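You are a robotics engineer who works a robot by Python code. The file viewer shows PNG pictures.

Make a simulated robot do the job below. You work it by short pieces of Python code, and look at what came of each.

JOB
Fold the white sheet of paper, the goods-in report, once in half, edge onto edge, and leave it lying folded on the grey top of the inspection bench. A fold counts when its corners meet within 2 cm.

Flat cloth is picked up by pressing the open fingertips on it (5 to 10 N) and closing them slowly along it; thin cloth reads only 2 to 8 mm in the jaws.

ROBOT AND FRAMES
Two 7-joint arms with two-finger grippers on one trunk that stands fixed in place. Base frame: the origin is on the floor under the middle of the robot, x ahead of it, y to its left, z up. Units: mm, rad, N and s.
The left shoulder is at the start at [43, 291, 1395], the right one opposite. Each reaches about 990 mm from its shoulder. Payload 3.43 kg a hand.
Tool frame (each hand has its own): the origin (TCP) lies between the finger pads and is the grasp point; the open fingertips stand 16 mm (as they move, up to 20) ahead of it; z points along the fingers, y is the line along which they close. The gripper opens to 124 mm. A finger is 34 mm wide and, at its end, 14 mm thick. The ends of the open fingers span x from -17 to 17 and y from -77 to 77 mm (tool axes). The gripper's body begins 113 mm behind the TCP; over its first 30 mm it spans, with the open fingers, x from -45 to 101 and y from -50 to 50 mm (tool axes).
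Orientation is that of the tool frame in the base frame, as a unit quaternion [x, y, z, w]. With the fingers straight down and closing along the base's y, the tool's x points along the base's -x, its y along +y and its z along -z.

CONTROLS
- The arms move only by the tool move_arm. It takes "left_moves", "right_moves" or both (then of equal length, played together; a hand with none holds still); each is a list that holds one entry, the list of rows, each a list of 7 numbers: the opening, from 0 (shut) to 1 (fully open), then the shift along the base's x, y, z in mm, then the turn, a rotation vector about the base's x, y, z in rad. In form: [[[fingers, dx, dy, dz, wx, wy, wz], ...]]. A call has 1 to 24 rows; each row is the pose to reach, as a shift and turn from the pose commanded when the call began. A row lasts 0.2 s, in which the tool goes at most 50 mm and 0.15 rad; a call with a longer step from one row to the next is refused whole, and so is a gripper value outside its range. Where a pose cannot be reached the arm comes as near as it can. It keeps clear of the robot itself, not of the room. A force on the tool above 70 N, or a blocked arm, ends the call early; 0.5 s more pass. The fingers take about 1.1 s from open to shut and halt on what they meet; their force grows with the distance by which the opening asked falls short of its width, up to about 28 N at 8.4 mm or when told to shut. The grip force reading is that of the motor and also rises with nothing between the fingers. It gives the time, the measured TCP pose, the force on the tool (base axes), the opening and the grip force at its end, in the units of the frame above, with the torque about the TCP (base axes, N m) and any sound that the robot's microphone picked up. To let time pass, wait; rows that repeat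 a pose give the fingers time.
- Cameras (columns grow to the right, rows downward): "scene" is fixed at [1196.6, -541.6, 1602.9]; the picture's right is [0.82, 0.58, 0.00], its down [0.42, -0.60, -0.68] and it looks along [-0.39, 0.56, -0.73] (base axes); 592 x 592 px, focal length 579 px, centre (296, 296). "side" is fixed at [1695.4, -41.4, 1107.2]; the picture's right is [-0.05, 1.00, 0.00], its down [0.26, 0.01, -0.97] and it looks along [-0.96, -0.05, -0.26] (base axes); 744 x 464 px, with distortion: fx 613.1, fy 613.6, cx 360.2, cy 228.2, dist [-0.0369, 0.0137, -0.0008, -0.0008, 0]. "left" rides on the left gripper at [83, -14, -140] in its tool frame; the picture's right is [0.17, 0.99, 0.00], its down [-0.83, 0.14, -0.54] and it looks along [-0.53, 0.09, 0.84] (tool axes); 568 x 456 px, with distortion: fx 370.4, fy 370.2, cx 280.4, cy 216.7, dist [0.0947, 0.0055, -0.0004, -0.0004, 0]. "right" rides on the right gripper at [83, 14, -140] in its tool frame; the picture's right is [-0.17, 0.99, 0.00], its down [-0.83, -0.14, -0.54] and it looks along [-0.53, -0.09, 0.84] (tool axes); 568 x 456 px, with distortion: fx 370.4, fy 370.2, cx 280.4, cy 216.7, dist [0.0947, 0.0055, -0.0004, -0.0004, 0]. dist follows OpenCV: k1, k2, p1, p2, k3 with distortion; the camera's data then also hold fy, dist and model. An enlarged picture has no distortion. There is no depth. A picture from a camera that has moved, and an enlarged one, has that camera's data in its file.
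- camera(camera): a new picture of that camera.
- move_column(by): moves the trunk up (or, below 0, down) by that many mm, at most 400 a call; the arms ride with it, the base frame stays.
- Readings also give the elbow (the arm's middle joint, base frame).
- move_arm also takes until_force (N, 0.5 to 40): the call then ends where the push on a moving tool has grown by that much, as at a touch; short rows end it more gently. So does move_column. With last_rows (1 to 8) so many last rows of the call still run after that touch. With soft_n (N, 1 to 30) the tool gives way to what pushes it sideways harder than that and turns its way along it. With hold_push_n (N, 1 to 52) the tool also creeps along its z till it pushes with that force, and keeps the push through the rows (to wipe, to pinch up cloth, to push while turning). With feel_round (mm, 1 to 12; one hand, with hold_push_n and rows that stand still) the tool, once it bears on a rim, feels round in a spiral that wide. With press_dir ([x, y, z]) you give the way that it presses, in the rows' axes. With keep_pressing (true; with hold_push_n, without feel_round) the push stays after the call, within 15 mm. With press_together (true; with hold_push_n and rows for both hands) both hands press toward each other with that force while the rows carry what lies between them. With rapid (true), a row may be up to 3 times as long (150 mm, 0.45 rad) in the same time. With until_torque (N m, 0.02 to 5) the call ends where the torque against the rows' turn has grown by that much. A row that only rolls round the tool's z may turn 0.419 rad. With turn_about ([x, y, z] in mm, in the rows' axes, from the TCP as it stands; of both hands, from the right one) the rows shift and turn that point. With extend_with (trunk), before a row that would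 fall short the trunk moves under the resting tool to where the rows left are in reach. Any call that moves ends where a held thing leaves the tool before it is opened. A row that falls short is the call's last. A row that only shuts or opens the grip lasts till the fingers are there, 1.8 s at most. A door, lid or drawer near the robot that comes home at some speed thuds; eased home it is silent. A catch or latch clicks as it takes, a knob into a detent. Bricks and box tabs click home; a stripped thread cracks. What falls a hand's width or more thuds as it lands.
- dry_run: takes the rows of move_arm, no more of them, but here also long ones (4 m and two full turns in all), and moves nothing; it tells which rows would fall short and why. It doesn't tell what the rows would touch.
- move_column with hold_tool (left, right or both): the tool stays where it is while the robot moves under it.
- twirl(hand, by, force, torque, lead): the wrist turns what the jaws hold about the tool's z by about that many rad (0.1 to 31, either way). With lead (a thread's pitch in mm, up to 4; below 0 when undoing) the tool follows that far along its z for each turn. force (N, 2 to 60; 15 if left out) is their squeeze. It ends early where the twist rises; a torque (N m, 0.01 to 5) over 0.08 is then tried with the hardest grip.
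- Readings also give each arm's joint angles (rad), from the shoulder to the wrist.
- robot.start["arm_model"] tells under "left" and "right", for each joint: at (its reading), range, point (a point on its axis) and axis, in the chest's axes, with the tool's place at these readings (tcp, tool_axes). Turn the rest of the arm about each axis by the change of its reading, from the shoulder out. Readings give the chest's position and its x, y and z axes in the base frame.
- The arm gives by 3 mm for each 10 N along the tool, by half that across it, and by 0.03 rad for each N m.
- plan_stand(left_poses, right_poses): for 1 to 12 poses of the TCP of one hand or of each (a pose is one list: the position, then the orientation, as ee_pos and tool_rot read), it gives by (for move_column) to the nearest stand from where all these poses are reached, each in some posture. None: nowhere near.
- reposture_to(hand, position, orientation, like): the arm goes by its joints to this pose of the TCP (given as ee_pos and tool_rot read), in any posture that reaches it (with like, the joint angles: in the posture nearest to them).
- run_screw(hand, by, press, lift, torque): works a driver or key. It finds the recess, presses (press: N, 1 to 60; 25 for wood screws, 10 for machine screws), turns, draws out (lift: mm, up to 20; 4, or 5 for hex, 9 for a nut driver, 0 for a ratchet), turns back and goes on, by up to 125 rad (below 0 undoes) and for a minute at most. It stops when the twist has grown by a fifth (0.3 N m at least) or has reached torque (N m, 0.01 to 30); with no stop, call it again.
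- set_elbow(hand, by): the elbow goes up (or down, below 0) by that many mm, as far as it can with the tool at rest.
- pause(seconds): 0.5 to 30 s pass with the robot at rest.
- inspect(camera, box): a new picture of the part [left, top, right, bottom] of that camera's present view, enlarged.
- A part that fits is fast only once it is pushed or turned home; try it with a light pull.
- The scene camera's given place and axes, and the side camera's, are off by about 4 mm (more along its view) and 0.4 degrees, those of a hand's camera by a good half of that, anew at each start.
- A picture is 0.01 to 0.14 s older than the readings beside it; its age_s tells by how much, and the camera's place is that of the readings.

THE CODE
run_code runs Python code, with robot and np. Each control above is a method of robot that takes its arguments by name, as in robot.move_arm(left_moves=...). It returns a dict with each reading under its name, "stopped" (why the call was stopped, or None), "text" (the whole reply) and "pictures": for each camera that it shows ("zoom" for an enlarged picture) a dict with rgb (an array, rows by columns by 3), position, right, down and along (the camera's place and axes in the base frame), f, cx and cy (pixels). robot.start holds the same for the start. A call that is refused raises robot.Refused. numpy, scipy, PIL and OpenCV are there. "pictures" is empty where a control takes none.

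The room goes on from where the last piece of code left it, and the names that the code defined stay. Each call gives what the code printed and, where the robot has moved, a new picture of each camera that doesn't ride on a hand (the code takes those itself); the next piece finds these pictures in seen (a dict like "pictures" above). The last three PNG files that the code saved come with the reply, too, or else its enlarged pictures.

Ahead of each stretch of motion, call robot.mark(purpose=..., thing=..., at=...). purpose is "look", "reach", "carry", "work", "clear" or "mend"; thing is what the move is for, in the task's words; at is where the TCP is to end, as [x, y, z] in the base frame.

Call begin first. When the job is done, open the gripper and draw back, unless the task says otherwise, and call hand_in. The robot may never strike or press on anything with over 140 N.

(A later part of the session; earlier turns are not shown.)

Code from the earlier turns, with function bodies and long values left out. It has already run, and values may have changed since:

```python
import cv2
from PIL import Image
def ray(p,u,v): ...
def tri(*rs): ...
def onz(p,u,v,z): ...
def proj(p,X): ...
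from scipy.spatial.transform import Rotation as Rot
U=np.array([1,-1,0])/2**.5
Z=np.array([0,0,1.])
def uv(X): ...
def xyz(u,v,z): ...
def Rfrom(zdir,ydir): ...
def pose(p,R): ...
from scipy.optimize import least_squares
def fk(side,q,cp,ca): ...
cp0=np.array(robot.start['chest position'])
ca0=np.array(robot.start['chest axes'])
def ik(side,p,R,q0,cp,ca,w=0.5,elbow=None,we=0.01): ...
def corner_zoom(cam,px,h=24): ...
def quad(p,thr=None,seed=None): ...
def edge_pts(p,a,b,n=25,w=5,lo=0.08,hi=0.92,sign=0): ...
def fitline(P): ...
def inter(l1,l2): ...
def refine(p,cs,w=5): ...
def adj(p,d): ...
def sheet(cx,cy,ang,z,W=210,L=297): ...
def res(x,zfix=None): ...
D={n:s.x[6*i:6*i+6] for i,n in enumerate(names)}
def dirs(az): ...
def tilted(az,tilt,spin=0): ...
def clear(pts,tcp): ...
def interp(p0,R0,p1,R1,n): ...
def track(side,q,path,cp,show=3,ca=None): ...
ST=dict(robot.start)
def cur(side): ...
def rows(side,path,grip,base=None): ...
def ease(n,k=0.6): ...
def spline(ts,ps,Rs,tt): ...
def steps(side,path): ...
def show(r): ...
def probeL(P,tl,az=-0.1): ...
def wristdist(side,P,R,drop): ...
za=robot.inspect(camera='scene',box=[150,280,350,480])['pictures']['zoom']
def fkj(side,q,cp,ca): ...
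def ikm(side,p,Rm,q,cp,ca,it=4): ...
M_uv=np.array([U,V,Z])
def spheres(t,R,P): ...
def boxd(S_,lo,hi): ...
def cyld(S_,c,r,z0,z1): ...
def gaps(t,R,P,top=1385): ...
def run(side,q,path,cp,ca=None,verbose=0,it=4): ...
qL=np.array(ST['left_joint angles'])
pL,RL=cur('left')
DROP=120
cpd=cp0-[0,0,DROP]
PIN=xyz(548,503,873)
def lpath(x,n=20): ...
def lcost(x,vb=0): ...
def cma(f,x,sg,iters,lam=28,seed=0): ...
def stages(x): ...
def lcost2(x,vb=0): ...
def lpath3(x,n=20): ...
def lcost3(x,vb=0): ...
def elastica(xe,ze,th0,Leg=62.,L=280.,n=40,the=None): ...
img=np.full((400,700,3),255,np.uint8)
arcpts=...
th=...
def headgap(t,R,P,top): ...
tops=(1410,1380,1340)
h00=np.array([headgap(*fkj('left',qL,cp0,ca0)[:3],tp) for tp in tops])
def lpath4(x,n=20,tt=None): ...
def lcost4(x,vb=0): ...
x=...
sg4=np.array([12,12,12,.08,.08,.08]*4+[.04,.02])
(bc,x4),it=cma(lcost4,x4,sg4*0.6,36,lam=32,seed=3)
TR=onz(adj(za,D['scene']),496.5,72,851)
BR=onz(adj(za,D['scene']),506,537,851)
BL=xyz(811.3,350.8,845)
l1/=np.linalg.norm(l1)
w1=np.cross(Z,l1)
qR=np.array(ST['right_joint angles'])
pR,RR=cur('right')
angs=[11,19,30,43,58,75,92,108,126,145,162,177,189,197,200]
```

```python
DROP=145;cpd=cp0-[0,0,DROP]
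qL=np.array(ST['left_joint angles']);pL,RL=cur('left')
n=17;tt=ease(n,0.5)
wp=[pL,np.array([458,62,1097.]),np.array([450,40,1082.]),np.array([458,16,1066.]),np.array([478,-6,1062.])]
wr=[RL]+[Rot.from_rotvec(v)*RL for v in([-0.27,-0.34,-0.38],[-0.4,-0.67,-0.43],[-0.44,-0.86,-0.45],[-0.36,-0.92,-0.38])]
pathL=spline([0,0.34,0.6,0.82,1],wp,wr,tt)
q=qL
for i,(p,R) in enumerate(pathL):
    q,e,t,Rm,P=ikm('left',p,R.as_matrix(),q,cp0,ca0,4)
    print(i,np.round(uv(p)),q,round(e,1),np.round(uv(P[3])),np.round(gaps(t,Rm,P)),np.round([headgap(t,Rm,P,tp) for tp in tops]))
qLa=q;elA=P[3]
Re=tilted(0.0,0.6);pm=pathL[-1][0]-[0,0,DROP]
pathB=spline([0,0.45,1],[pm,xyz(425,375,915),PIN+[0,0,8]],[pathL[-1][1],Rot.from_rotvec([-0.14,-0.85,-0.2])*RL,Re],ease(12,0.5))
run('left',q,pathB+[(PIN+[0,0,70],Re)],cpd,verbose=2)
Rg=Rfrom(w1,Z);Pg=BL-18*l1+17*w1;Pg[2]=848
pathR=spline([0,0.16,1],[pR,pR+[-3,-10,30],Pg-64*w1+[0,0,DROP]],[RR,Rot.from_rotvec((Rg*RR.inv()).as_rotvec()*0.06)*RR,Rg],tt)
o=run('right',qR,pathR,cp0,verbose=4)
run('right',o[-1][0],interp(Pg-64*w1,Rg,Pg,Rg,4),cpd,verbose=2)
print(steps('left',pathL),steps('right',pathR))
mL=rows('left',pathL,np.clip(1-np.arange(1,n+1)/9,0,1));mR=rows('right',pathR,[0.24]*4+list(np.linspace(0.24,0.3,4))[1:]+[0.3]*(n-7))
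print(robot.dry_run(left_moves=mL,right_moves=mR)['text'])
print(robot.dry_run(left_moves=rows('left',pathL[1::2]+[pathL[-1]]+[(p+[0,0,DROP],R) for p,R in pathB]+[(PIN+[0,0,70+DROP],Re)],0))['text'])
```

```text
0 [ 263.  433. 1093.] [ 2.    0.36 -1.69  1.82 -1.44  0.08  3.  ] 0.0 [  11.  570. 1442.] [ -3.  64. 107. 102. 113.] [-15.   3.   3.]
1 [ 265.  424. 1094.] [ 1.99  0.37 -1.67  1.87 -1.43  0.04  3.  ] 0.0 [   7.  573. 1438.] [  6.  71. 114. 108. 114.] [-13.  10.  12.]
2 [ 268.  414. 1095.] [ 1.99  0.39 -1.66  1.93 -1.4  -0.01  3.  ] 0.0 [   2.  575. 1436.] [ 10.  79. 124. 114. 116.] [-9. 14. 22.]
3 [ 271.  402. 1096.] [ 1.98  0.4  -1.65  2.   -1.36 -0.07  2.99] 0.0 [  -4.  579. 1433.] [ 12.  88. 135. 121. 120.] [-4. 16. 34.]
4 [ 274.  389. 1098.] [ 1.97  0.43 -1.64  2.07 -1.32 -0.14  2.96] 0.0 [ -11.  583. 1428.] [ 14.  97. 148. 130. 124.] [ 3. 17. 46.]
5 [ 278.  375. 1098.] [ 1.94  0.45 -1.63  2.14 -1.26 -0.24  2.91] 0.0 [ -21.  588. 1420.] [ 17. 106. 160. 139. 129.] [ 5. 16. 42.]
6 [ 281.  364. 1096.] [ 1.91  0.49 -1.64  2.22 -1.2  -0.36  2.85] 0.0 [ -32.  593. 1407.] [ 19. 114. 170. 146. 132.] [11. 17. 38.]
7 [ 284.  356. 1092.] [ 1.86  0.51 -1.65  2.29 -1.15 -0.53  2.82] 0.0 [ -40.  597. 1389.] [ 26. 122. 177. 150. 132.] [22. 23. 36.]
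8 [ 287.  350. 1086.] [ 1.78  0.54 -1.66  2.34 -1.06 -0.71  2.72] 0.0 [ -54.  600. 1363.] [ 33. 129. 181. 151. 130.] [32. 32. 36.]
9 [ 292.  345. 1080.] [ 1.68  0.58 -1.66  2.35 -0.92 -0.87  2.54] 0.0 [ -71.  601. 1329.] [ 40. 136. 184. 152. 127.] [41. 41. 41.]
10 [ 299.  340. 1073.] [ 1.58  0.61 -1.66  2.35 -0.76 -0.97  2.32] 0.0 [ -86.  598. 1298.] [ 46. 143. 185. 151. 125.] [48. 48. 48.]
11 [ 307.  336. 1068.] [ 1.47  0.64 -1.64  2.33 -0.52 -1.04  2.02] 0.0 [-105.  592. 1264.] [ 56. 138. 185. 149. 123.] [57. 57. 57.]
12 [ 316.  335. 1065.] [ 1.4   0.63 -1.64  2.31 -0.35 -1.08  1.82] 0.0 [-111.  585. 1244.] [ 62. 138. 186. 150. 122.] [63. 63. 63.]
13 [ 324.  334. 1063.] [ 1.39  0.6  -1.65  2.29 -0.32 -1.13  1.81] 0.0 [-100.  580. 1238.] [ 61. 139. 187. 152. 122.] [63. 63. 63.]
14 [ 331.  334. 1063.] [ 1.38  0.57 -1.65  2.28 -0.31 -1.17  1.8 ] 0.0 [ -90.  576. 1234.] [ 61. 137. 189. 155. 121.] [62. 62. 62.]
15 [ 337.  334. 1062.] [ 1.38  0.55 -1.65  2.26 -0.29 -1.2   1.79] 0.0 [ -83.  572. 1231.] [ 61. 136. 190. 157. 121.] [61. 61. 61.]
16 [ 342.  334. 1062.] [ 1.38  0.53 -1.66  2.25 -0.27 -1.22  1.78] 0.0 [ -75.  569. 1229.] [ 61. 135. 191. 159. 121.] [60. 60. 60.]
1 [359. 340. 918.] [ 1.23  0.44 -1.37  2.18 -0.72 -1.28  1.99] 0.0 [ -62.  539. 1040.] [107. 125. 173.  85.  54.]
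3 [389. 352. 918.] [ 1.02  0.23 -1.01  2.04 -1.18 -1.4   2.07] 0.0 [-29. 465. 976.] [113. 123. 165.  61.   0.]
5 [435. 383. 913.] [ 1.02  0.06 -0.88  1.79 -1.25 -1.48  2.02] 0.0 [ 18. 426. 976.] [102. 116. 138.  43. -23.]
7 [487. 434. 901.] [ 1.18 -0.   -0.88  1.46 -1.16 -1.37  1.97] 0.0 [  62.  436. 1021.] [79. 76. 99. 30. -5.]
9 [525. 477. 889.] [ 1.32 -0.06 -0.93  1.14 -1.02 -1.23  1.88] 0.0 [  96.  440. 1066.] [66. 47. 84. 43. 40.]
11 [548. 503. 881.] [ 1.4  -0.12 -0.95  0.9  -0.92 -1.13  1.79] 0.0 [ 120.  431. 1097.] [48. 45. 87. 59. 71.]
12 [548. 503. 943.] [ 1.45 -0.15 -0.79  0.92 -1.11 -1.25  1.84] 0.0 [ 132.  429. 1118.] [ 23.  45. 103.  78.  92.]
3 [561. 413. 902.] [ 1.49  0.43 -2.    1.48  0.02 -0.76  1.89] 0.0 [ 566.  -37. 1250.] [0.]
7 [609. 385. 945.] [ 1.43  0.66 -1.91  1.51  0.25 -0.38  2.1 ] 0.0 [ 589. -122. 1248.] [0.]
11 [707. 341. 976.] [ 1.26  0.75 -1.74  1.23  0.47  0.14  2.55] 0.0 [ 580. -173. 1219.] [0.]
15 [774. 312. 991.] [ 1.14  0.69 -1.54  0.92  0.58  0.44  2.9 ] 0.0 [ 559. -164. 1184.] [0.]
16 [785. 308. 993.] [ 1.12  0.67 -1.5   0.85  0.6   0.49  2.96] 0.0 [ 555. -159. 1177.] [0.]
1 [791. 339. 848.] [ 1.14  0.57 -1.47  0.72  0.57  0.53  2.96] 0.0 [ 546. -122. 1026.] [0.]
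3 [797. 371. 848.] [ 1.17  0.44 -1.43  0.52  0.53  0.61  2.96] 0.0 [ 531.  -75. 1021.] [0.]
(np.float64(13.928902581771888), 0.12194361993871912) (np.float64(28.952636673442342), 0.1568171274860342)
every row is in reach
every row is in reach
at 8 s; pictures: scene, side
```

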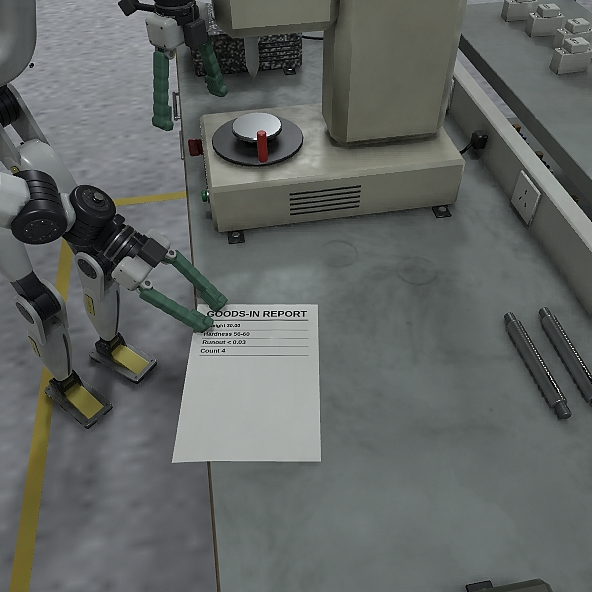

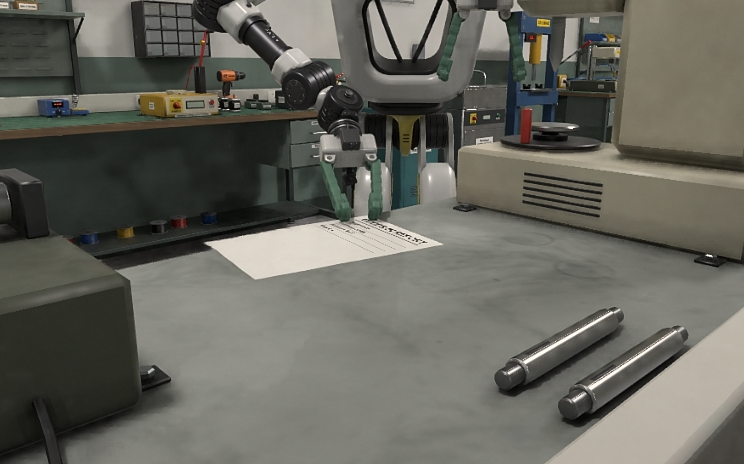

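```python
n=19;tt=ease(n,0.5)
pathL=spline([0,0.34,0.6,0.82,1],wp,wr,tt)
pathR=spline([0,0.16,1],[pR,pR+[-3,-10,30],Pg-64*w1+[0,0,DROP]],[RR,Rot.from_rotvec((Rg*RR.inv()).as_rotvec()*0.06)*RR,Rg],tt)
print(steps('left',pathL),steps('right',pathR))
mL=rows('left',pathL,np.clip(1-np.arange(1,n+1)/9,0,1));mR=rows('right',pathR,[0.24]*6+[0.3]*(n-6))
robot.mark(purpose='reach',thing='overhanging corner of the sheet of paper',at=[float(a) for a in Pg])
r=robot.move_arm(left_moves=mL,right_moves=mR);show(r);print(r['chest position'],r['chest axes'],r['trunk travel left (down, up)'])
print(qLa,uv(elA))
```

```text
(np.float64(12.609092272913768), 0.11362918680863968) (np.float64(26.04710439970277), 0.14036309258242655)
stopped None t 12.2
left uv [ 342.   335.  1062.2] F [0.0, -0.1, 0.0] T [0.01, 0.01, -0.02] open 0.2 26.1 q [1.457, 0.51, -1.724, 2.246, -0.314, -1.223, 1.89] elbow [ -60.  577. 1250.]
right uv [784.2 307.3 991.2] F [0.0, -0.4, -1.0] T [-0.02, 0.0, 0.02] open 37.7 0.0 q [1.065, 0.668, -1.333, 0.873, 0.466, 0.553, 2.838] elbow [ 550. -165. 1169.]
{"left joints allow a turn about the tool's z of": [6.109, -3.142], "right joints allow a turn about the tool's z of": [4.887, -6.283]}
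[22.5, -0.0, 1399.9] [[0.9564, 0.0, -0.292], [0.0, 1.0, 0.0], [0.292, 0.0, 0.9564]] [-541.0, 50.0]
[ 1.38  0.53 -1.66  2.25 -0.27 -1.22  1.78] [ -75.44  569.48 1229.42]
at 12 s; pictures: scene, side
```

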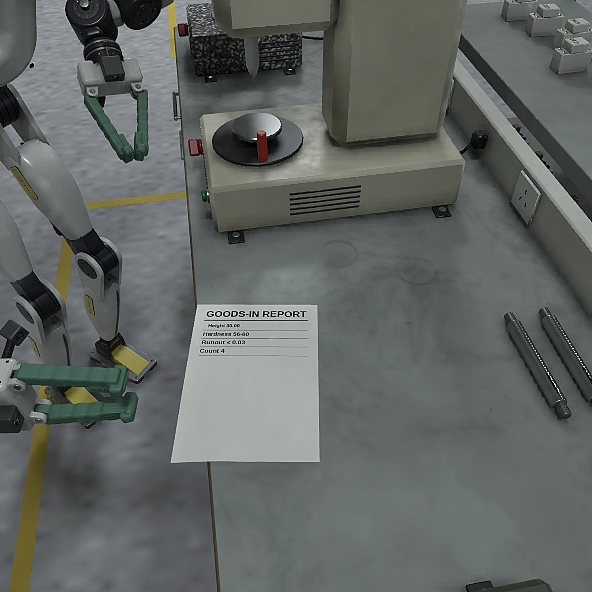

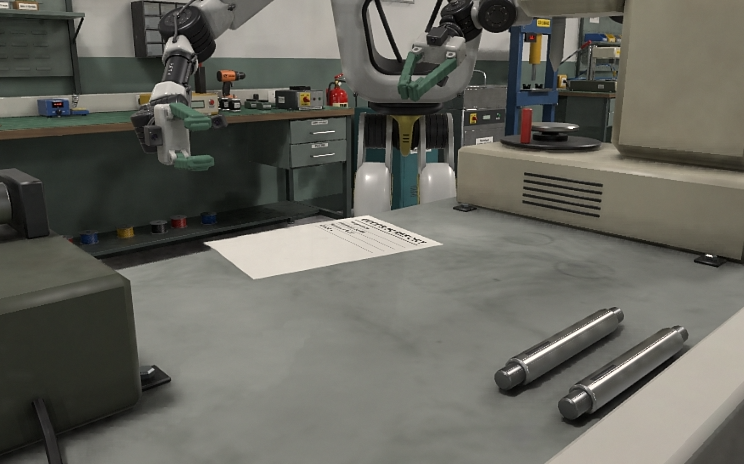

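```python
zd=robot.inspect(camera='scene',box=[160,0,330,170])['pictures']['zoom']
ze_=robot.inspect(camera='scene',box=[150,270,350,470])['pictures']['zoom']
hr=robot.camera(camera='right')['pictures']['right'];hl=robot.camera(camera='left')['pictures']['left']
Image.fromarray(np.hstack([hl['rgb'],hr['rgb']])).save('hands.png');Image.fromarray(zd['rgb']).save('zd.png');Image.fromarray(ze_['rgb']).save('ze.png')
```

```text
at 12 s; pictures: hands.png, zd.png, ze.png
```

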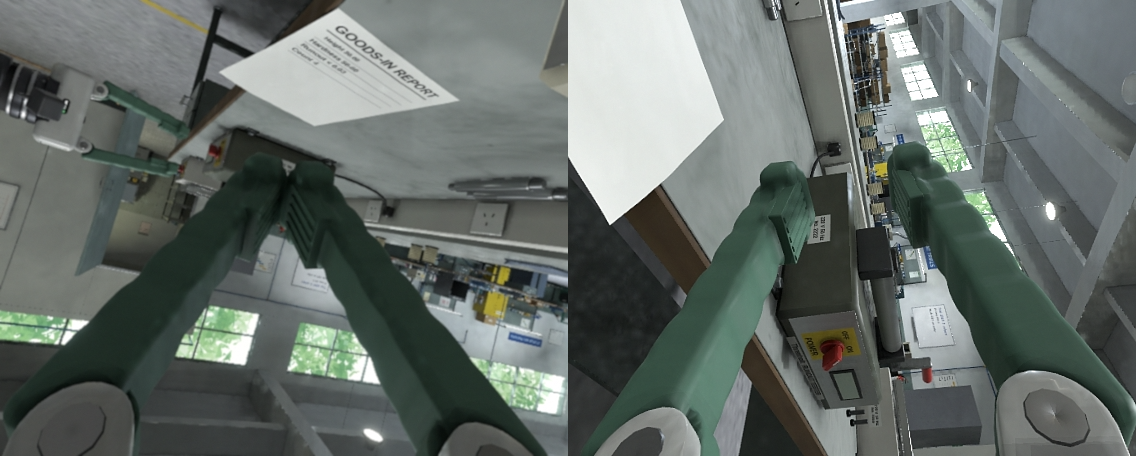

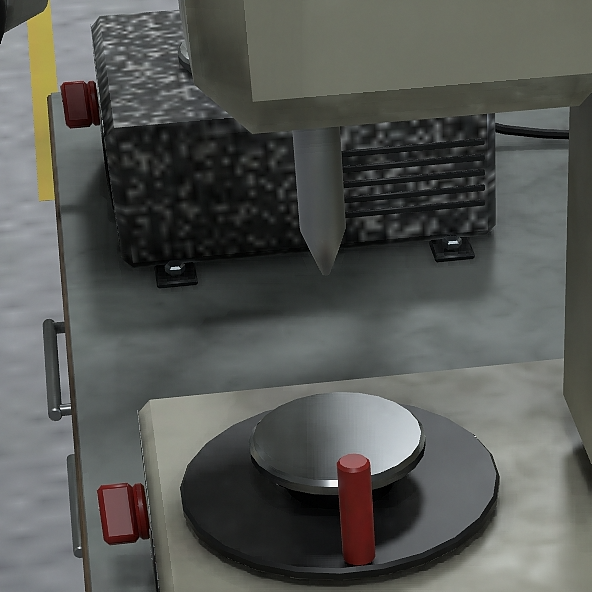

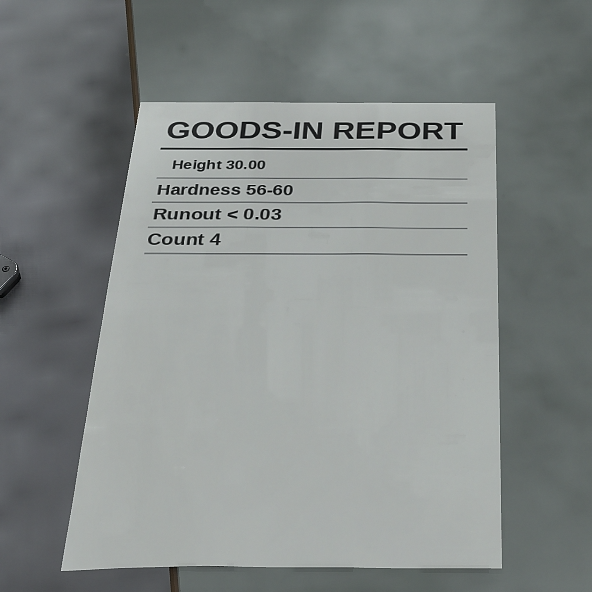

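```python
Zd=adj(zd,D['scene']);f_=uv(onz(Zd,128,266,856));print(f_,uv(onz(Zd,495,232,856)))
def onu(p,a,b,u_):
    o,d=ray(p,a,b);return uv(o+d*(u_-o@U)/(d@U))
t_=onu(Zd,108,128,f_[0]);print(t_,uv(onz(Zd,95,17,t_[2])),'base far corner',uv(onz(Zd,148,401,955)),'estop',onu(Zd,118,512,130))
_g=gaps
def gaps(t,R,P,top=1400):
    g=_g(t,R,P,top);c,r_=spheres(t,R,P);S_=c@M_uv.T
    return np.r_[g,(boxd(S_,[-400,415,850],[f_[0]+5,720,t_[2]+5])-r_).min(),(boxd(S_[:-1],[-500,400,700],[1500,1000,850])-r_[:-1]).min()]
qL=np.array(ST['left_joint angles']);pL,RL=cur('left')
print(gaps(*fkj('left',qL,cp0-[0,0,DROP],ca0)[:3]))
def mkB(x,top,n=10,tt=None):
    dz=np.array([0,0,DROP if top else 0]);Re=tilted(x[12],x[13])
    return spline([0,0.33,0.66,1],[pL-[0,0,DROP]+dz,x[0:3]+dz,x[6:9]+dz,PIN+[0,0,35]+dz],[RL,Rot.from_rotvec(x[3:6])*RL,Rot.from_rotvec(x[9:12])*RL,Re],np.linspace(0,1,n+1)[1:] if tt is None else tt),Re
def costB(x,top,vb=0):
    path,Re=mkB(x,top)
    o=run('left',qL,path,cp0 if top else cpd,verbose=vb,it=3)
    o+=run('left',o[-1][0],[(PIN+[0,0,35],Re),(PIN,Re),(PIN+[0,0,70],Re)],cpd,verbose=vb,it=2)
    P=[(pL-[0,0,0 if top else DROP],RL)]+path
    c=sum(np.linalg.norm(P[i+1][0]-P[i][0])+130*(P[i+1][1]*P[i][1].inv()).magnitude() for i in range(len(path)))
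    for q,e,g,Pj in o:c+=0.5*(np.clip(np.array([48]*6+[25])-g,0,None)**2).sum()+8*e+3000*max(0,-0.17-q[1])
    return c+2000*max(0,x[13]-0.6)+2000*max(0,x[12]-0.05)
x=np.r_[xyz(410,360,920),0.1,0.05,0.05,xyz(480,430,915),0.25,0.15,0.2,0,0.58];sgB=np.array([15,15,15,.1,.1,.1]*2+[.05,.03])
resB={}
for top in(1,0):
    (bc,xb_),it=cma(lambda a:costB(a,top),x,sgB,28,lam=24);resB[top]=xb_;print(top,bc,xb_);costB(xb_,top,1)
```

```text
[-326.34  450.9   856.  ] [-329.58  745.13  856.  ]
[-326.34  450.19  963.56] [-545.84  450.37  963.56] base far corner [ 62.18 454.6  955.  ] estop [130.   427.91 921.27]
[105.53 128.4  175.99  93.93  60.24 223.03  86.46]
1 1108.6188098115315 [517.27 -32.19 901.7    0.17  -0.05   0.22 563.2  -32.48 923.86   0.37   0.17   0.37   0.08   0.59]
0 [ 359.  337. 1054.] [ 1.34  0.42 -1.54  2.17 -0.62 -1.32  2.02] 0.0 [ -43.  548. 1211.] [ 57. 126. 192. 162. 113. 299. 212.]
1 [ 374.  340. 1048.] [ 1.21  0.33 -1.39  2.09 -0.78 -1.43  2.01] 0.0 [ -30.  515. 1172.] [ 50. 121. 196. 167. 110. 285. 207.]
2 [ 386.  342. 1046.] [ 1.13  0.25 -1.3   2.02 -0.83 -1.54  1.95] 0.0 [ -17.  485. 1147.] [ 54. 122. 201. 150. 111. 283. 207.]
3 [ 393.  345. 1050.] [ 0.98  0.14 -1.09  1.97 -0.87 -1.65  1.76] 0.0 [ -15.  434. 1105.] [ 85. 144. 205. 134.  97. 265. 185.]
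4 [ 400.  351. 1058.] [ 0.87  0.02 -0.91  1.91 -0.87 -1.76  1.55] 0.0 [  -3.  383. 1082.] [111. 163. 205. 137.  79. 270. 163.]
5 [ 410.  363. 1066.] [ 0.86 -0.08 -0.8   1.83 -0.85 -1.85  1.42] 0.0 [  20.  353. 1083.] [118. 169. 201. 142.  85. 296. 168.]
6 [ 431.  386. 1070.] [ 0.9  -0.14 -0.73  1.7  -0.82 -1.85  1.37] 0.0 [  44.  349. 1098.] [105. 156. 196. 140.  95. 323. 183.]
7 [ 463.  419. 1067.] [ 1.   -0.15 -0.69  1.54 -0.79 -1.76  1.4 ] 0.0 [  64.  366. 1122.] [ 76. 127. 192. 136. 108. 342. 204.]
8 [ 504.  459. 1061.] [ 1.13 -0.15 -0.69  1.31 -0.74 -1.6   1.43] 0.0 [  89.  389. 1159.] [ 42.  93. 184. 144. 137. 369. 223.]
9 [ 548.  503. 1053.] [ 1.29 -0.18 -0.72  0.99 -0.65 -1.4   1.43] 0.0 [ 119.  404. 1210.] [ 19.  73. 185. 168. 174. 396. 216.]
0 [548. 503. 908.] [ 1.29 -0.18 -0.72  0.99 -0.65 -1.4   1.43] 0.0 [ 119.  404. 1065.] [ 80.  68.  93.  53.  43. 303.  71.]
1 [548. 503. 873.] [ 1.28 -0.16 -0.8   0.94 -0.59 -1.32  1.44] 0.0 [ 114.  406. 1059.] [ 90.  70.  83.  44.  37. 300.  36.]
2 [548. 503. 943.] [ 1.31 -0.2  -0.64  1.01 -0.71 -1.47  1.43] 0.2 [ 126.  402. 1074.] [ 66.  69. 105.  59.  52. 309. 106.]
0 457.1899633947367 [592.58 -64.49 915.64   0.13  -0.15   0.11 690.71 -70.67 902.5    0.31  -0.14   0.46   0.02   0.6 ]
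0 [382. 345. 918.] [ 1.46  0.42 -1.67  2.13 -0.41 -1.24  1.93] 0.0 [ -31.  561. 1102.] [ 86. 109. 169.  88.  58. 243.  83.]
1 [420. 356. 918.] [ 1.48  0.34 -1.68  2.01 -0.4  -1.25  1.91] 0.0 [  -1.  549. 1107.] [ 64.  84. 155.  79.  54. 256.  78.]
2 [455. 369. 916.] [ 1.52  0.27 -1.72  1.88 -0.37 -1.25  1.88] 0.0 [  26.  536. 1117.] [ 45.  63. 142.  71.  47. 270.  70.]
3 [486. 386. 913.] [ 1.48  0.18 -1.64  1.73 -0.44 -1.29  1.87] 0.0 [  49.  513. 1102.] [ 50.  55. 133.  57.  50. 276.  63.]
4 [511. 405. 908.] [ 1.44  0.09 -1.56  1.57 -0.5  -1.34  1.86] 0.0 [  71.  485. 1090.] [ 54.  57. 120.  53.  61. 282.  54.]
5 [530. 426. 904.] [ 1.42  0.   -1.51  1.4  -0.52 -1.39  1.84] 0.0 [  93.  459. 1086.] [ 54.  61. 115.  54.  60. 292.  46.]
6 [542. 447. 902.] [ 1.4  -0.05 -1.41  1.26 -0.55 -1.38  1.8 ] 0.0 [ 104.  443. 1082.] [ 61.  66. 113.  52.  56. 297.  46.]
7 [548. 466. 902.] [ 1.35 -0.07 -1.2   1.19 -0.65 -1.33  1.72] 0.0 [ 103.  436. 1073.] [ 72.  66. 106.  47.  47. 295.  53.]
8 [549. 485. 905.] [ 1.33 -0.1  -0.98  1.09 -0.75 -1.31  1.66] 0.0 [ 108.  427. 1071.] [ 73.  61. 100.  48.  45. 298.  62.]
9 [548. 503. 908.] [ 1.34 -0.14 -0.77  0.97 -0.85 -1.3   1.61] 0.0 [ 119.  420. 1080.] [ 60.  53.  90.  56.  55. 305.  71.]
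0 [548. 503. 908.] [ 1.34 -0.14 -0.77  0.97 -0.85 -1.3   1.61] 0.0 [ 119.  420. 1080.] [ 60.  53.  90.  56.  55. 305.  71.]
1 [548. 503. 873.] [ 1.33 -0.13 -0.87  0.93 -0.77 -1.22  1.6 ] 0.0 [ 113.  421. 1073.] [ 72.  54.  78.  48.  48. 301.  36.]
2 [548. 503. 943.] [ 1.36 -0.17 -0.68  0.98 -0.94 -1.38  1.63] 0.3 [ 126.  416. 1090.] [ 48.  55.  99.  64.  65. 311. 106.]
at 12 s; pictures: none, as the robot has not moved
```

```python
robot.mark(purpose='reach',thing='overhanging corner of the sheet of paper',at=[float(a) for a in Pg])
r=robot.move_column(by=-143);show(r);print(r['chest position'],r['chest axes'],r['trunk travel left (down, up)'])
cpn=np.array(r['chest position']);can=np.array(r['chest axes'])
for s_ in('left','right'):print(fkj(s_,np.array(r[s_+'_joint angles']),cpn,can)[0],r[s_+'_ee_pos'],r[s_+'_tool_rot'])
za=robot.inspect(camera='scene',box=[100,280,350,500])['pictures']['zoom']
zb=robot.inspect(camera='side',box=[130,180,330,300])['pictures']['zoom']
hr=robot.camera(camera='right')['pictures']['right']
Image.fromarray(za['rgb']).save('za.png');Image.fromarray(zb['rgb']).save('zb.png');Image.fromarray(hr['rgb']).save('hr.png')
```

```text
stopped None t 14.5
left uv [343.  334.7 920.2] F [-0.3, -0.2, 0.0] T [-0.05, -0.04, -0.01] open 0.2 26.7 q [1.658, 0.487, -1.908, 2.353, 0.394, -1.358, 1.29] elbow [ -29.  599. 1078.]
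right uv [785.2 306.4 849.2] F [-0.2, 0.0, 0.7] T [-0.01, 0.04, 0.01] open 37.7 0.0 q [0.927, 0.609, -0.412, 1.157, -0.33, 0.471, 2.147] elbow [ 520. -187.  956.]
[68.1, 0.6, 1251.9] [[0.8575, 0.0, -0.5146], [0.0, 1.0, -0.0001], [0.5146, 0.0, 0.8575]] [-398.0, 193.0]
[477.21  -4.97 918.02] [479.2, -5.9, 920.2] [0.181, 0.864, -0.172, 0.438]
[ 771.51 -335.87  848.93] [771.9, -338.6, 849.2] [0.327, 0.626, 0.627, 0.327]
at 15 s; pictures: scene, side, za.png, zb.png, hr.png
```

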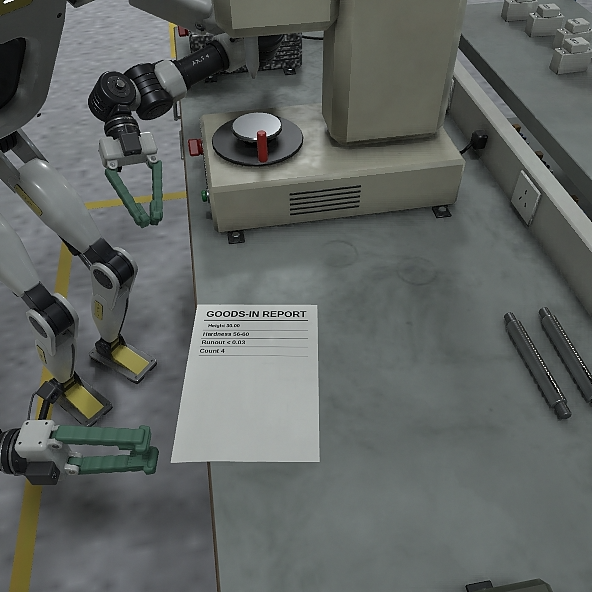

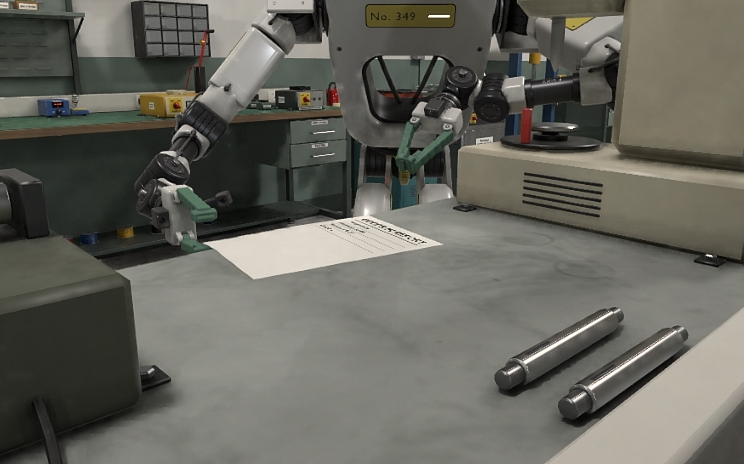

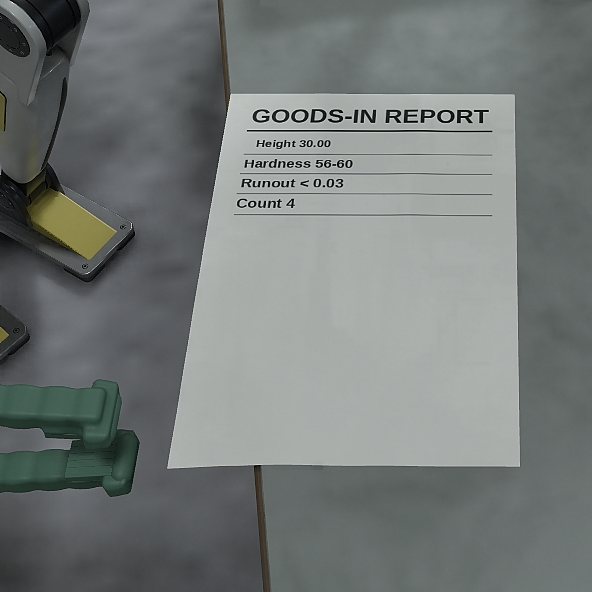

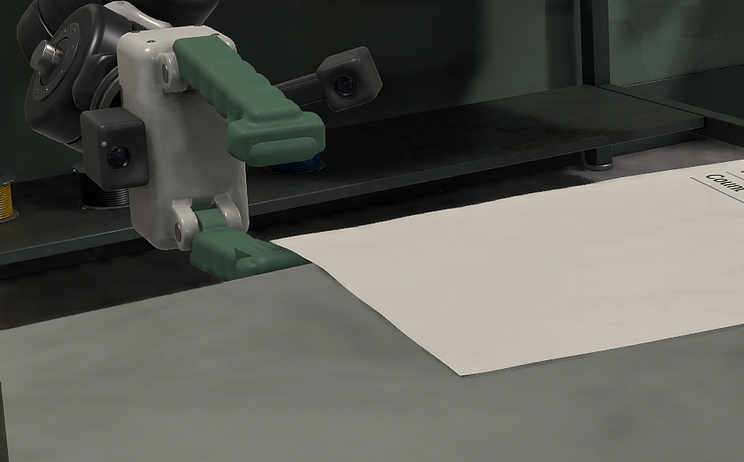

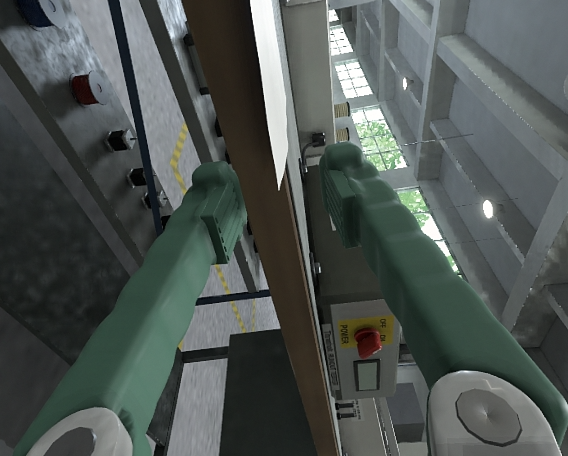

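```python
Za=adj(za,D['scene']);Zb=adj(zb,D['side'])
ra=refine(za,[(231,94),(514.5,94.5),(520,466.5),(168,468)],w=4);print(ra)
TL,TR,BR=[onz(Za,*a,851) for a in ra[:3]]
BL,e=tri(ray(Za,167.7,468),ray(Zb,269.5,240.5),ray(adj(hr,D['right']),279.5,190.5));print([uv(a) for a in(TL,TR,BR,BL)],e)
l1=(BR-TR)*[1,1,0];l1/=np.linalg.norm(l1);w1=np.cross(Z,l1);TL[2]=850
def LW(a,b,z):return TL+a*l1+b*w1+z*Z
cp1=cpn.copy();ca1=can.copy()
qL=np.array(ST['left_joint angles']);pL,RL=cur('left')
print(gaps(*fkj('left',qL,cp1,ca1)[:3]))
def mkB(x,n=10,tt=None):
    Re=tilted(x[12],x[13]);Pn=LW(10,x[14],25)
    return spline([0,0.33,0.66,1],[pL,x[0:3],x[6:9],Pn+[0,0,12]],[RL,Rot.from_rotvec(x[3:6])*RL,Rot.from_rotvec(x[9:12])*RL,Re],np.linspace(0,1,n+1)[1:] if tt is None else tt),Re,Pn
def costB(x,vb=0):
    path,Re,Pn=mkB(x)
    o=run('left',qL,path+[(Pn,Re),(Pn+[0,0,40]-10*l1,Re),(Pn+[0,0,80],Re),(LW(22,125,25),Re)],cp1,ca1,verbose=vb,it=3)
    P=[(pL,RL)]+path
    c=sum(np.linalg.norm(P[i+1][0]-P[i][0])+130*(P[i+1][1]*P[i][1].inv()).magnitude() for i in range(len(path)))
    for q,e,g,Pj in o:c+=0.5*(np.clip(np.array([45]*6+[25])-g,0,None)**2).sum()+8*e+3000*max(0,-0.2-q[1])
    return c+2000*max(0,x[13]-0.6)+2000*max(0,x[12]-0.05)+0.05*(x[14]-115)**2
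x=np.r_[592,-64,915,0.13,-0.15,0.11,690,-70,902,0.31,-0.14,0.46,0.0,0.52,110];sgB=np.array([15,15,15,.1,.1,.1]*2+[.06,.04,6])
(bc,xB),it=cma(costB,x,sgB,60,lam=28);print(bc,it,xB);costB(xB,1)
```

```text
[array([229.36,  93.26]), array([514.17,  93.67]), array([519.5 , 465.62]), array([166.85, 465.1 ])]
[array([519.82, 403.09, 851.  ]), array([557.86, 610.35, 851.  ]), array([849.66, 555.13, 851.  ]), array([811.08, 350.22, 845.87])] [np.float64(1.0001909711112207), np.float64(0.4424731523796925), np.float64(1.3298773076634134)]
[120.52 122.73 176.5   76.98  37.88 238.64  87.48]
4086.0880744251203 45 [ 608.75  -95.43  950.1     0.2    -0.13    0.76  717.7   -16.24 1025.18    0.33    0.02    1.04    0.4     0.43  140.04]
0 [400. 334. 922.] [ 1.72  0.21 -1.93  2.14  0.53 -1.64  1.32] 0.1 [  65.  550. 1086.] [ 58.  51. 134.  40.  52. 284. 100.]
1 [451. 339. 928.] [ 1.71  0.01 -1.86  1.87  0.53 -1.83  1.34] 0.0 [ 122.  494. 1082.] [ 42.  17. 100.  21.  49. 308. 109.]
2 [490. 355. 943.] [ 1.71 -0.15 -1.79  1.58  0.51 -1.95  1.34] 0.0 [ 160.  445. 1087.] [ 50.  36.  96.  38.  61. 329. 115.]
3 [511. 387. 970.] [ 1.71 -0.21 -1.68  1.42  0.49 -1.99  1.26] 0.0 [ 172.  429. 1094.] [ 53.  48. 101.  51.  68. 337. 124.]
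4 [ 518.  431. 1001.] [ 1.71 -0.2  -1.5   1.34  0.36 -2.    1.23] 0.0 [ 172.  433. 1099.] [ 46.  44. 100.  52.  73. 338. 145.]
5 [ 518.  474. 1023.] [ 1.69 -0.2  -1.28  1.26  0.06 -2.01  1.36] 0.4 [ 171.  433. 1097.] [ 48.  44. 100.  51.  71. 337. 166.]
6 [ 521.  507. 1021.] [ 1.68 -0.2  -1.17  1.18  0.06 -1.97  1.3 ] 0.0 [ 171.  434. 1098.] [ 46.  43.  99.  50.  72. 337. 168.]
7 [529. 526. 992.] [ 1.61 -0.2  -1.    1.14  0.06 -1.87  1.19] 0.0 [ 163.  431. 1079.] [ 64.  49.  90.  41.  53. 329. 148.]
8 [541. 535. 944.] [ 1.54 -0.23 -0.83  1.04  0.05 -1.75  1.1 ] 0.0 [ 162.  416. 1062.] [ 82.  66.  86.  33.  37. 326. 107.]
9 [556. 539. 887.] [ 1.51 -0.29 -0.64  0.86  0.03 -1.59  1.02] 0.0 [ 168.  397. 1058.] [ 94.  83.  85.  40.  38. 329.  56.]
10 [556. 539. 875.] [ 1.5  -0.29 -0.65  0.84  0.03 -1.56  1.02] 0.0 [ 167.  396. 1055.] [ 99.  85.  86.  39.  36. 328.  44.]
11 [546. 541. 915.] [ 1.51 -0.27 -0.63  0.97  0.02 -1.67  1.01] 0.0 [ 163.  404. 1055.] [ 87.  75.  82.  34.  33. 326.  84.]
12 [556. 539. 955.] [ 1.58 -0.3  -0.6   0.94  0.02 -1.72  0.99] 0.0 [ 177.  403. 1080.] [ 66.  73.  90.  53.  57. 338. 124.]
13 [565. 522. 875.] [ 1.51 -0.32 -0.67  0.81  0.04 -1.55  1.04] 0.0 [ 174.  386. 1061.] [102.  93.  96.  50.  45. 334.  44.]
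at 15 s; pictures: none, as the robot has not moved
```

```python
def solve_q3(P_,R,q3,x0=(1.5,-0.1,0.9,-0.5,-0.9,1.5)):
    def f(x):
        q=np.r_[x[:2],q3,x[2:]];t,Rm,_,_=fkj('left',q,cp1,ca1);return np.r_[t-P_,200*Rot.from_matrix(Rm@R.as_matrix().T).as_rotvec()]
    so=least_squares(f,x0);return np.r_[so.x[:2],q3,so.x[2:]],so.cost
for tl,az_ in[(0.25,0),(0.35,0),(0.45,0),(0.45,0.3),(0.55,0.1),(0.35,-0.4)]:
    print(tl,az_);R=tilted(az_,tl)
    for q3 in(-1.2,-0.9,-0.7,-0.55,-0.4):
        q,c=solve_q3(LW(12,115,25),R,q3);t,Rm,P,_=fkj('left',q,cp1,ca1)
        o=run('left',q,[(LW(12,115,60),R),(LW(12,115,100),R)],cp1,ca1)
        print('  ',q,round(c),np.round(uv(P[3])),np.round(gaps(t,Rm,P))[:5],'| lifted',o[-1][0][:3],round(o[-1][1]),np.round(o[-1][2])[:5])
```

```text
0.25 0
   [ 2.   -0.41 -1.2   0.07 -1.21 -0.51  1.88] 7 [ 222.  379. 1216.] [ 29.  98. 157. 173. 102.] | lifted [ 2.11 -0.4  -0.89] 1 [ 18. 103. 184. 199. 139.]
   [ 1.96 -0.37 -0.9   0.1  -1.14 -0.8   1.73] 0 [ 216.  397. 1209.] [ 11.  79. 140. 156. 106.] | lifted [ 2.1  -0.39 -0.83] 0 [ 13.  97. 184. 199. 140.]
   [ 1.87 -0.31 -0.7   0.29 -1.14 -1.04  1.69] 0 [ 202.  421. 1178.] [ -4.  53. 106. 122. 106.] | lifted [ 2.   -0.33 -0.6 ] 0 [-11.  60. 154. 166. 140.]
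   [ 1.79 -0.29 -0.55  0.41 -1.09 -1.22  1.6 ] 0 [ 194.  426. 1152.] [  4.  48.  86.  97. 106.] | lifted [ 1.91 -0.32 -0.41] 0 [-19.  47. 129. 137. 140.]
   [ 1.68 -0.3  -0.4   0.55 -0.97 -1.41  1.44] 0 [ 185.  422. 1118.] [28. 49. 69. 72. 92.] | lifted [ 1.77 -0.34 -0.2 ] 0 [ -2.  53.  98. 100. 126.]
0.35 0
   [ 1.91 -0.23 -1.2   0.54 -1.28 -0.67  2.13] 0 [ 193.  440. 1178.] [-11.  34. 109. 114.  97.] | lifted [ 2.02 -0.24 -1.13] 0 [-17.  37. 155. 153. 127.]
   [ 1.81 -0.23 -0.9   0.56 -1.25 -0.97  1.96] 0 [ 186.  442. 1151.] [-4. 33. 86. 89. 97.] | lifted [ 1.93 -0.25 -0.81] 0 [-24.  34. 132. 130. 127.]
   [ 1.73 -0.23 -0.7   0.62 -1.2  -1.17  1.81] 0 [ 180.  439. 1127.] [13. 37. 71. 69. 97.] | lifted [ 1.85 -0.27 -0.56] 0 [-21.  37. 112. 109. 127.]
   [ 1.65 -0.24 -0.55  0.7  -1.1  -1.33  1.65] 0 [ 174.  432. 1101.] [34. 40. 61. 54. 75.] | lifted [ 1.74 -0.3  -0.34] 0 [ -1.  48.  92.  86. 113.]
   [ 1.48 -0.28 -0.4   0.9  -0.69 -1.54  1.17] 2 [ 159.  406. 1050.] [84. 60. 67. 30. 28.] | lifted [ 1.54 -0.34 -0.26] 0 [60. 67. 81. 51. 52.]
0.45 0
   [ 1.84 -0.15 -1.2   0.77 -1.26 -0.79  2.22] 0 [ 174.  464. 1154.] [-16.  13.  86.  83.  90.] | lifted [ 1.95 -0.16 -1.12] 0 [-39.  10. 130. 122. 114.]
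   [ 1.72 -0.16 -0.9   0.79 -1.23 -1.08  2.01] 0 [ 166.  456. 1117.] [14. 23. 64. 54. 90.] | lifted [ 1.82 -0.21 -0.76] 0 [-23.  23. 103.  90. 114.]
   [ 1.62 -0.18 -0.7   0.85 -1.14 -1.27  1.8 ] 0 [ 160.  444. 1086.] [42. 30. 54. 37. 60.] | lifted [ 1.7  -0.26 -0.48] 0 [ 5. 41. 83. 68. 96.]
   [ 1.5  -0.21 -0.55  0.96 -0.9  -1.44  1.48] 0 [ 149.  425. 1049.] [78. 45. 59. 20. 24.] | lifted [ 1.54 -0.3  -0.32] 0 [55. 56. 74. 43. 47.]
   [ 1.43 -0.25 -0.4   1.02 -0.72 -1.53  1.19] 118 [ 145.  408. 1030.] [92. 59. 55. 19.  8.] | lifted [ 1.48 -0.29 -0.36] 0 [69. 64. 79. 34. 30.]
0.45 0.3
   [ 1.89 -0.29 -1.2   0.51 -1.26 -0.86  2.43] 0 [ 203.  418. 1173.] [ 12.  56. 119. 119. 122.] | lifted [ 2.   -0.3  -1.12] 0 [  6.  58. 161. 157. 146.]
   [ 1.77 -0.27 -0.9   0.59 -1.19 -1.17  2.23] 0 [ 191.  425. 1140.] [ 21.  50.  91.  87. 114.] | lifted [ 1.88 -0.3  -0.76] 0 [  1.  52. 131. 126. 146.]
   [ 1.43 -0.28 -0.7   0.98  0.13 -1.59  0.88] 0 [ 154.  389. 1032.] [121.  98.  98.  32.  17.] | lifted [ 1.51 -0.29 -0.66] 0 [88. 84. 96. 39. 36.]
   [ 1.52 -0.27 -0.55  0.88 -0.71 -1.56  1.58] 34 [ 163.  410. 1060.] [80. 64. 71. 35. 36.] | lifted [ 1.57 -0.31 -0.44] 0 [59. 72. 86. 53. 57.]
   [ 1.51 -0.28 -0.4   0.89 -0.83 -1.6   1.59] 396 [ 163.  409. 1059.] [75. 57. 67. 35. 36.] | lifted [ 1.58 -0.32 -0.43] 0 [55. 72. 86. 56. 61.]
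0.55 0.1
   [ 1.8  -0.14 -1.2   0.87 -1.24 -0.95  2.34] 0 [ 168.  465. 1137.] [-3. 15. 78. 67. 98.] | lifted [ 1.9  -0.16 -1.09] 0 [-31.  12. 118. 104. 114.]
   [ 1.65 -0.15 -0.9   0.91 -1.15 -1.23  2.06] 0 [ 156.  453. 1090.] [39. 30. 58. 36. 64.] | lifted [ 1.72 -0.22 -0.69] 0 [ 5. 33. 86. 64. 97.]
   [ 1.38 -0.18 -0.7   1.14 -0.31 -1.51  1.11] 0 [ 126.  413. 1010.] [119.  77.  79.   9. -13.] | lifted [ 1.43 -0.23 -0.59] 0 [85. 70. 85. 18.  7.]
   [ 1.42 -0.2  -0.55  1.09 -0.68 -1.51  1.35] 141 [ 135.  416. 1023.] [96. 60. 62. 11. -1.] | lifted [ 1.47 -0.24 -0.52] 0 [74. 61. 78. 22. 18.]
   [ 1.41 -0.23 -0.4   1.08 -0.8  -1.55  1.35] 612 [ 139.  410. 1024.] [85. 57. 50. 15.  2.] | lifted [ 1.48 -0.24 -0.51] 0 [73. 60. 77. 24. 21.]
0.35 -0.4
   [ 1.89 -0.12 -1.2   0.68 -1.26 -0.55  1.76] 0 [ 171.  474. 1168.] [-34.   4.  89.  94.  70.] | lifted [ 1.99 -0.13 -1.14] 0 [-55.   3. 137. 134. 105.]
   [ 1.79 -0.14 -0.9   0.67 -1.27 -0.83  1.59] 0 [ 168.  468. 1140.] [-13.  10.  69.  70.  70.] | lifted [ 1.9  -0.16 -0.82] 0 [-54.   8. 115. 110. 105.]
   [ 1.72 -0.16 -0.7   0.69 -1.25 -1.02  1.46] 0 [ 165.  460. 1119.] [ 6. 11. 56. 54. 70.] | lifted [ 1.83 -0.2  -0.6 ] 0 [-42.  16.  99.  94. 105.]
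   [ 1.66 -0.19 -0.55  0.72 -1.21 -1.16  1.35] 0 [ 163.  451. 1101.] [24. 14. 49. 44. 70.] | lifted [ 1.77 -0.23 -0.4 ] 0 [-25.  21.  86.  81. 105.]
   [ 1.58 -0.22 -0.4   0.78 -1.12 -1.32  1.18] 0 [ 160.  437. 1079.] [46. 22. 46. 33. 53.] | lifted [ 1.68 -0.29 -0.18] 0 [ 6. 32. 72. 67. 92.]
at 15 s; pictures: none, as the robot has not moved
```

```python
def costB(x,vb=0):
    path,Re,Pn=mkB(x)
    o=run('left',qL,path+[(Pn,Re),(Pn+[0,0,40]-10*l1,Re),(Pn+[0,0,75],Re),(LW(22,122,25),Re)],cp1,ca1,verbose=vb,it=3)
    P=[(pL,RL)]+path
    c=sum(np.linalg.norm(P[i+1][0]-P[i][0])+130*(P[i+1][1]*P[i][1].inv()).magnitude() for i in range(len(path)))
    for q,e,g,Pj in o:c+=0.4*(np.clip(np.array([45,45,45,38,38,45,25])-g,0,None)**2).sum()+8*e+2000*max(0,-0.3-q[1])+500*max(0,abs(q[5])-1.9)
    return c+2000*max(0,x[13]-0.6)+2000*max(0,x[12]-0.2)+0.1*(x[14]-115)**2
x=np.r_[610,-100,935,0.2,-0.05,0.5,700,-60,950,0.33,0.1,0.7,0.15,0.42,115];sgB=np.array([15,15,15,.12,.12,.12]*2+[.05,.03,5])
(bc,xB),it=cma(costB,x,sgB,60,lam=28,seed=5);print(bc,it,xB);costB(xB,1)
path,Re,Pn=mkB(xB,16)
print(robot.dry_run(left_moves=rows('left',path+[(Pn,Re),(Pn+[0,0,40]-10*l1,Re),(Pn+[0,0,75],Re),(LW(22,122,25),Re)],0))['text'])
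```

```text
1053.1723233950831 48 [ 601.86 -125.39  922.59    0.43   -0.13    0.79  755.07  -33.09  919.12    0.36    0.37    0.7     0.19    0.34  138.84]
0 [403. 320. 921.] [ 1.68  0.15 -1.87  2.11  0.49 -1.73  1.27] 0.1 [  78.  531. 1072.] [ 64.  42. 129.  31.  42. 286. 111.]
1 [459. 315. 922.] [ 1.65 -0.1  -1.81  1.76  0.46 -1.93  1.25] 0.0 [ 142.  456. 1067.] [ 63.  36.  98.  22.  41. 315. 125.]
2 [504. 328. 922.] [ 1.54 -0.29 -1.56  1.35 -0.09 -1.99  1.56] 0.0 [ 168.  380. 1047.] [120. 102. 133.  45.  35. 329. 122.]
3 [533. 367. 923.] [ 1.54 -0.33 -1.42  1.17 -0.09 -1.9   1.47] 0.0 [ 176.  370. 1056.] [120. 109. 137.  57.  47. 336.  98.]
4 [549. 425. 923.] [ 1.53 -0.28 -1.2   1.13 -0.11 -1.8   1.33] 0.0 [ 168.  388. 1053.] [110.  93. 126.  43.  37. 330.  78.]
5 [556. 483. 922.] [ 1.52 -0.26 -0.95  1.05 -0.15 -1.71  1.18] 0.0 [ 165.  399. 1055.] [102.  83. 106.  37.  34. 327.  81.]
6 [558. 524. 917.] [ 1.54 -0.27 -0.76  0.95 -0.18 -1.65  1.07] 0.0 [ 167.  405. 1063.] [ 86.  75.  88.  39.  40. 329.  81.]
7 [558. 542. 909.] [ 1.54 -0.27 -0.65  0.9  -0.2  -1.61  1.02] 0.0 [ 166.  409. 1064.] [ 79.  71.  78.  39.  41. 329.  76.]
8 [557. 544. 898.] [ 1.53 -0.28 -0.55  0.88 -0.22 -1.59  0.98] 0.0 [ 166.  406. 1063.] [ 79.  68.  75.  39.  40. 329.  68.]
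9 [555. 538. 887.] [ 1.51 -0.29 -0.46  0.86 -0.24 -1.58  0.95] 0.0 [ 166.  402. 1059.] [ 83.  69.  74.  38.  37. 329.  58.]
10 [555. 538. 875.] [ 1.5  -0.29 -0.47  0.85 -0.23 -1.56  0.95] 0.0 [ 165.  401. 1056.] [ 87.  69.  73.  37.  35. 327.  46.]
11 [546. 540. 915.] [ 1.5  -0.29 -0.42  0.96 -0.26 -1.67  0.94] 0.0 [ 164.  403. 1056.] [ 78.  65.  74.  35.  34. 327.  86.]
12 [555. 538. 950.] [ 1.56 -0.32 -0.39  0.93 -0.25 -1.71  0.93] 0.0 [ 177.  402. 1079.] [ 58.  69.  83.  53.  56. 338. 121.]
13 [564. 519. 875.] [ 1.51 -0.32 -0.49  0.82 -0.22 -1.55  0.98] 0.0 [ 171.  392. 1060.] [ 91.  81.  83.  45.  42. 332.  46.]
every row is in reach
at 15 s; pictures: scene, side
```

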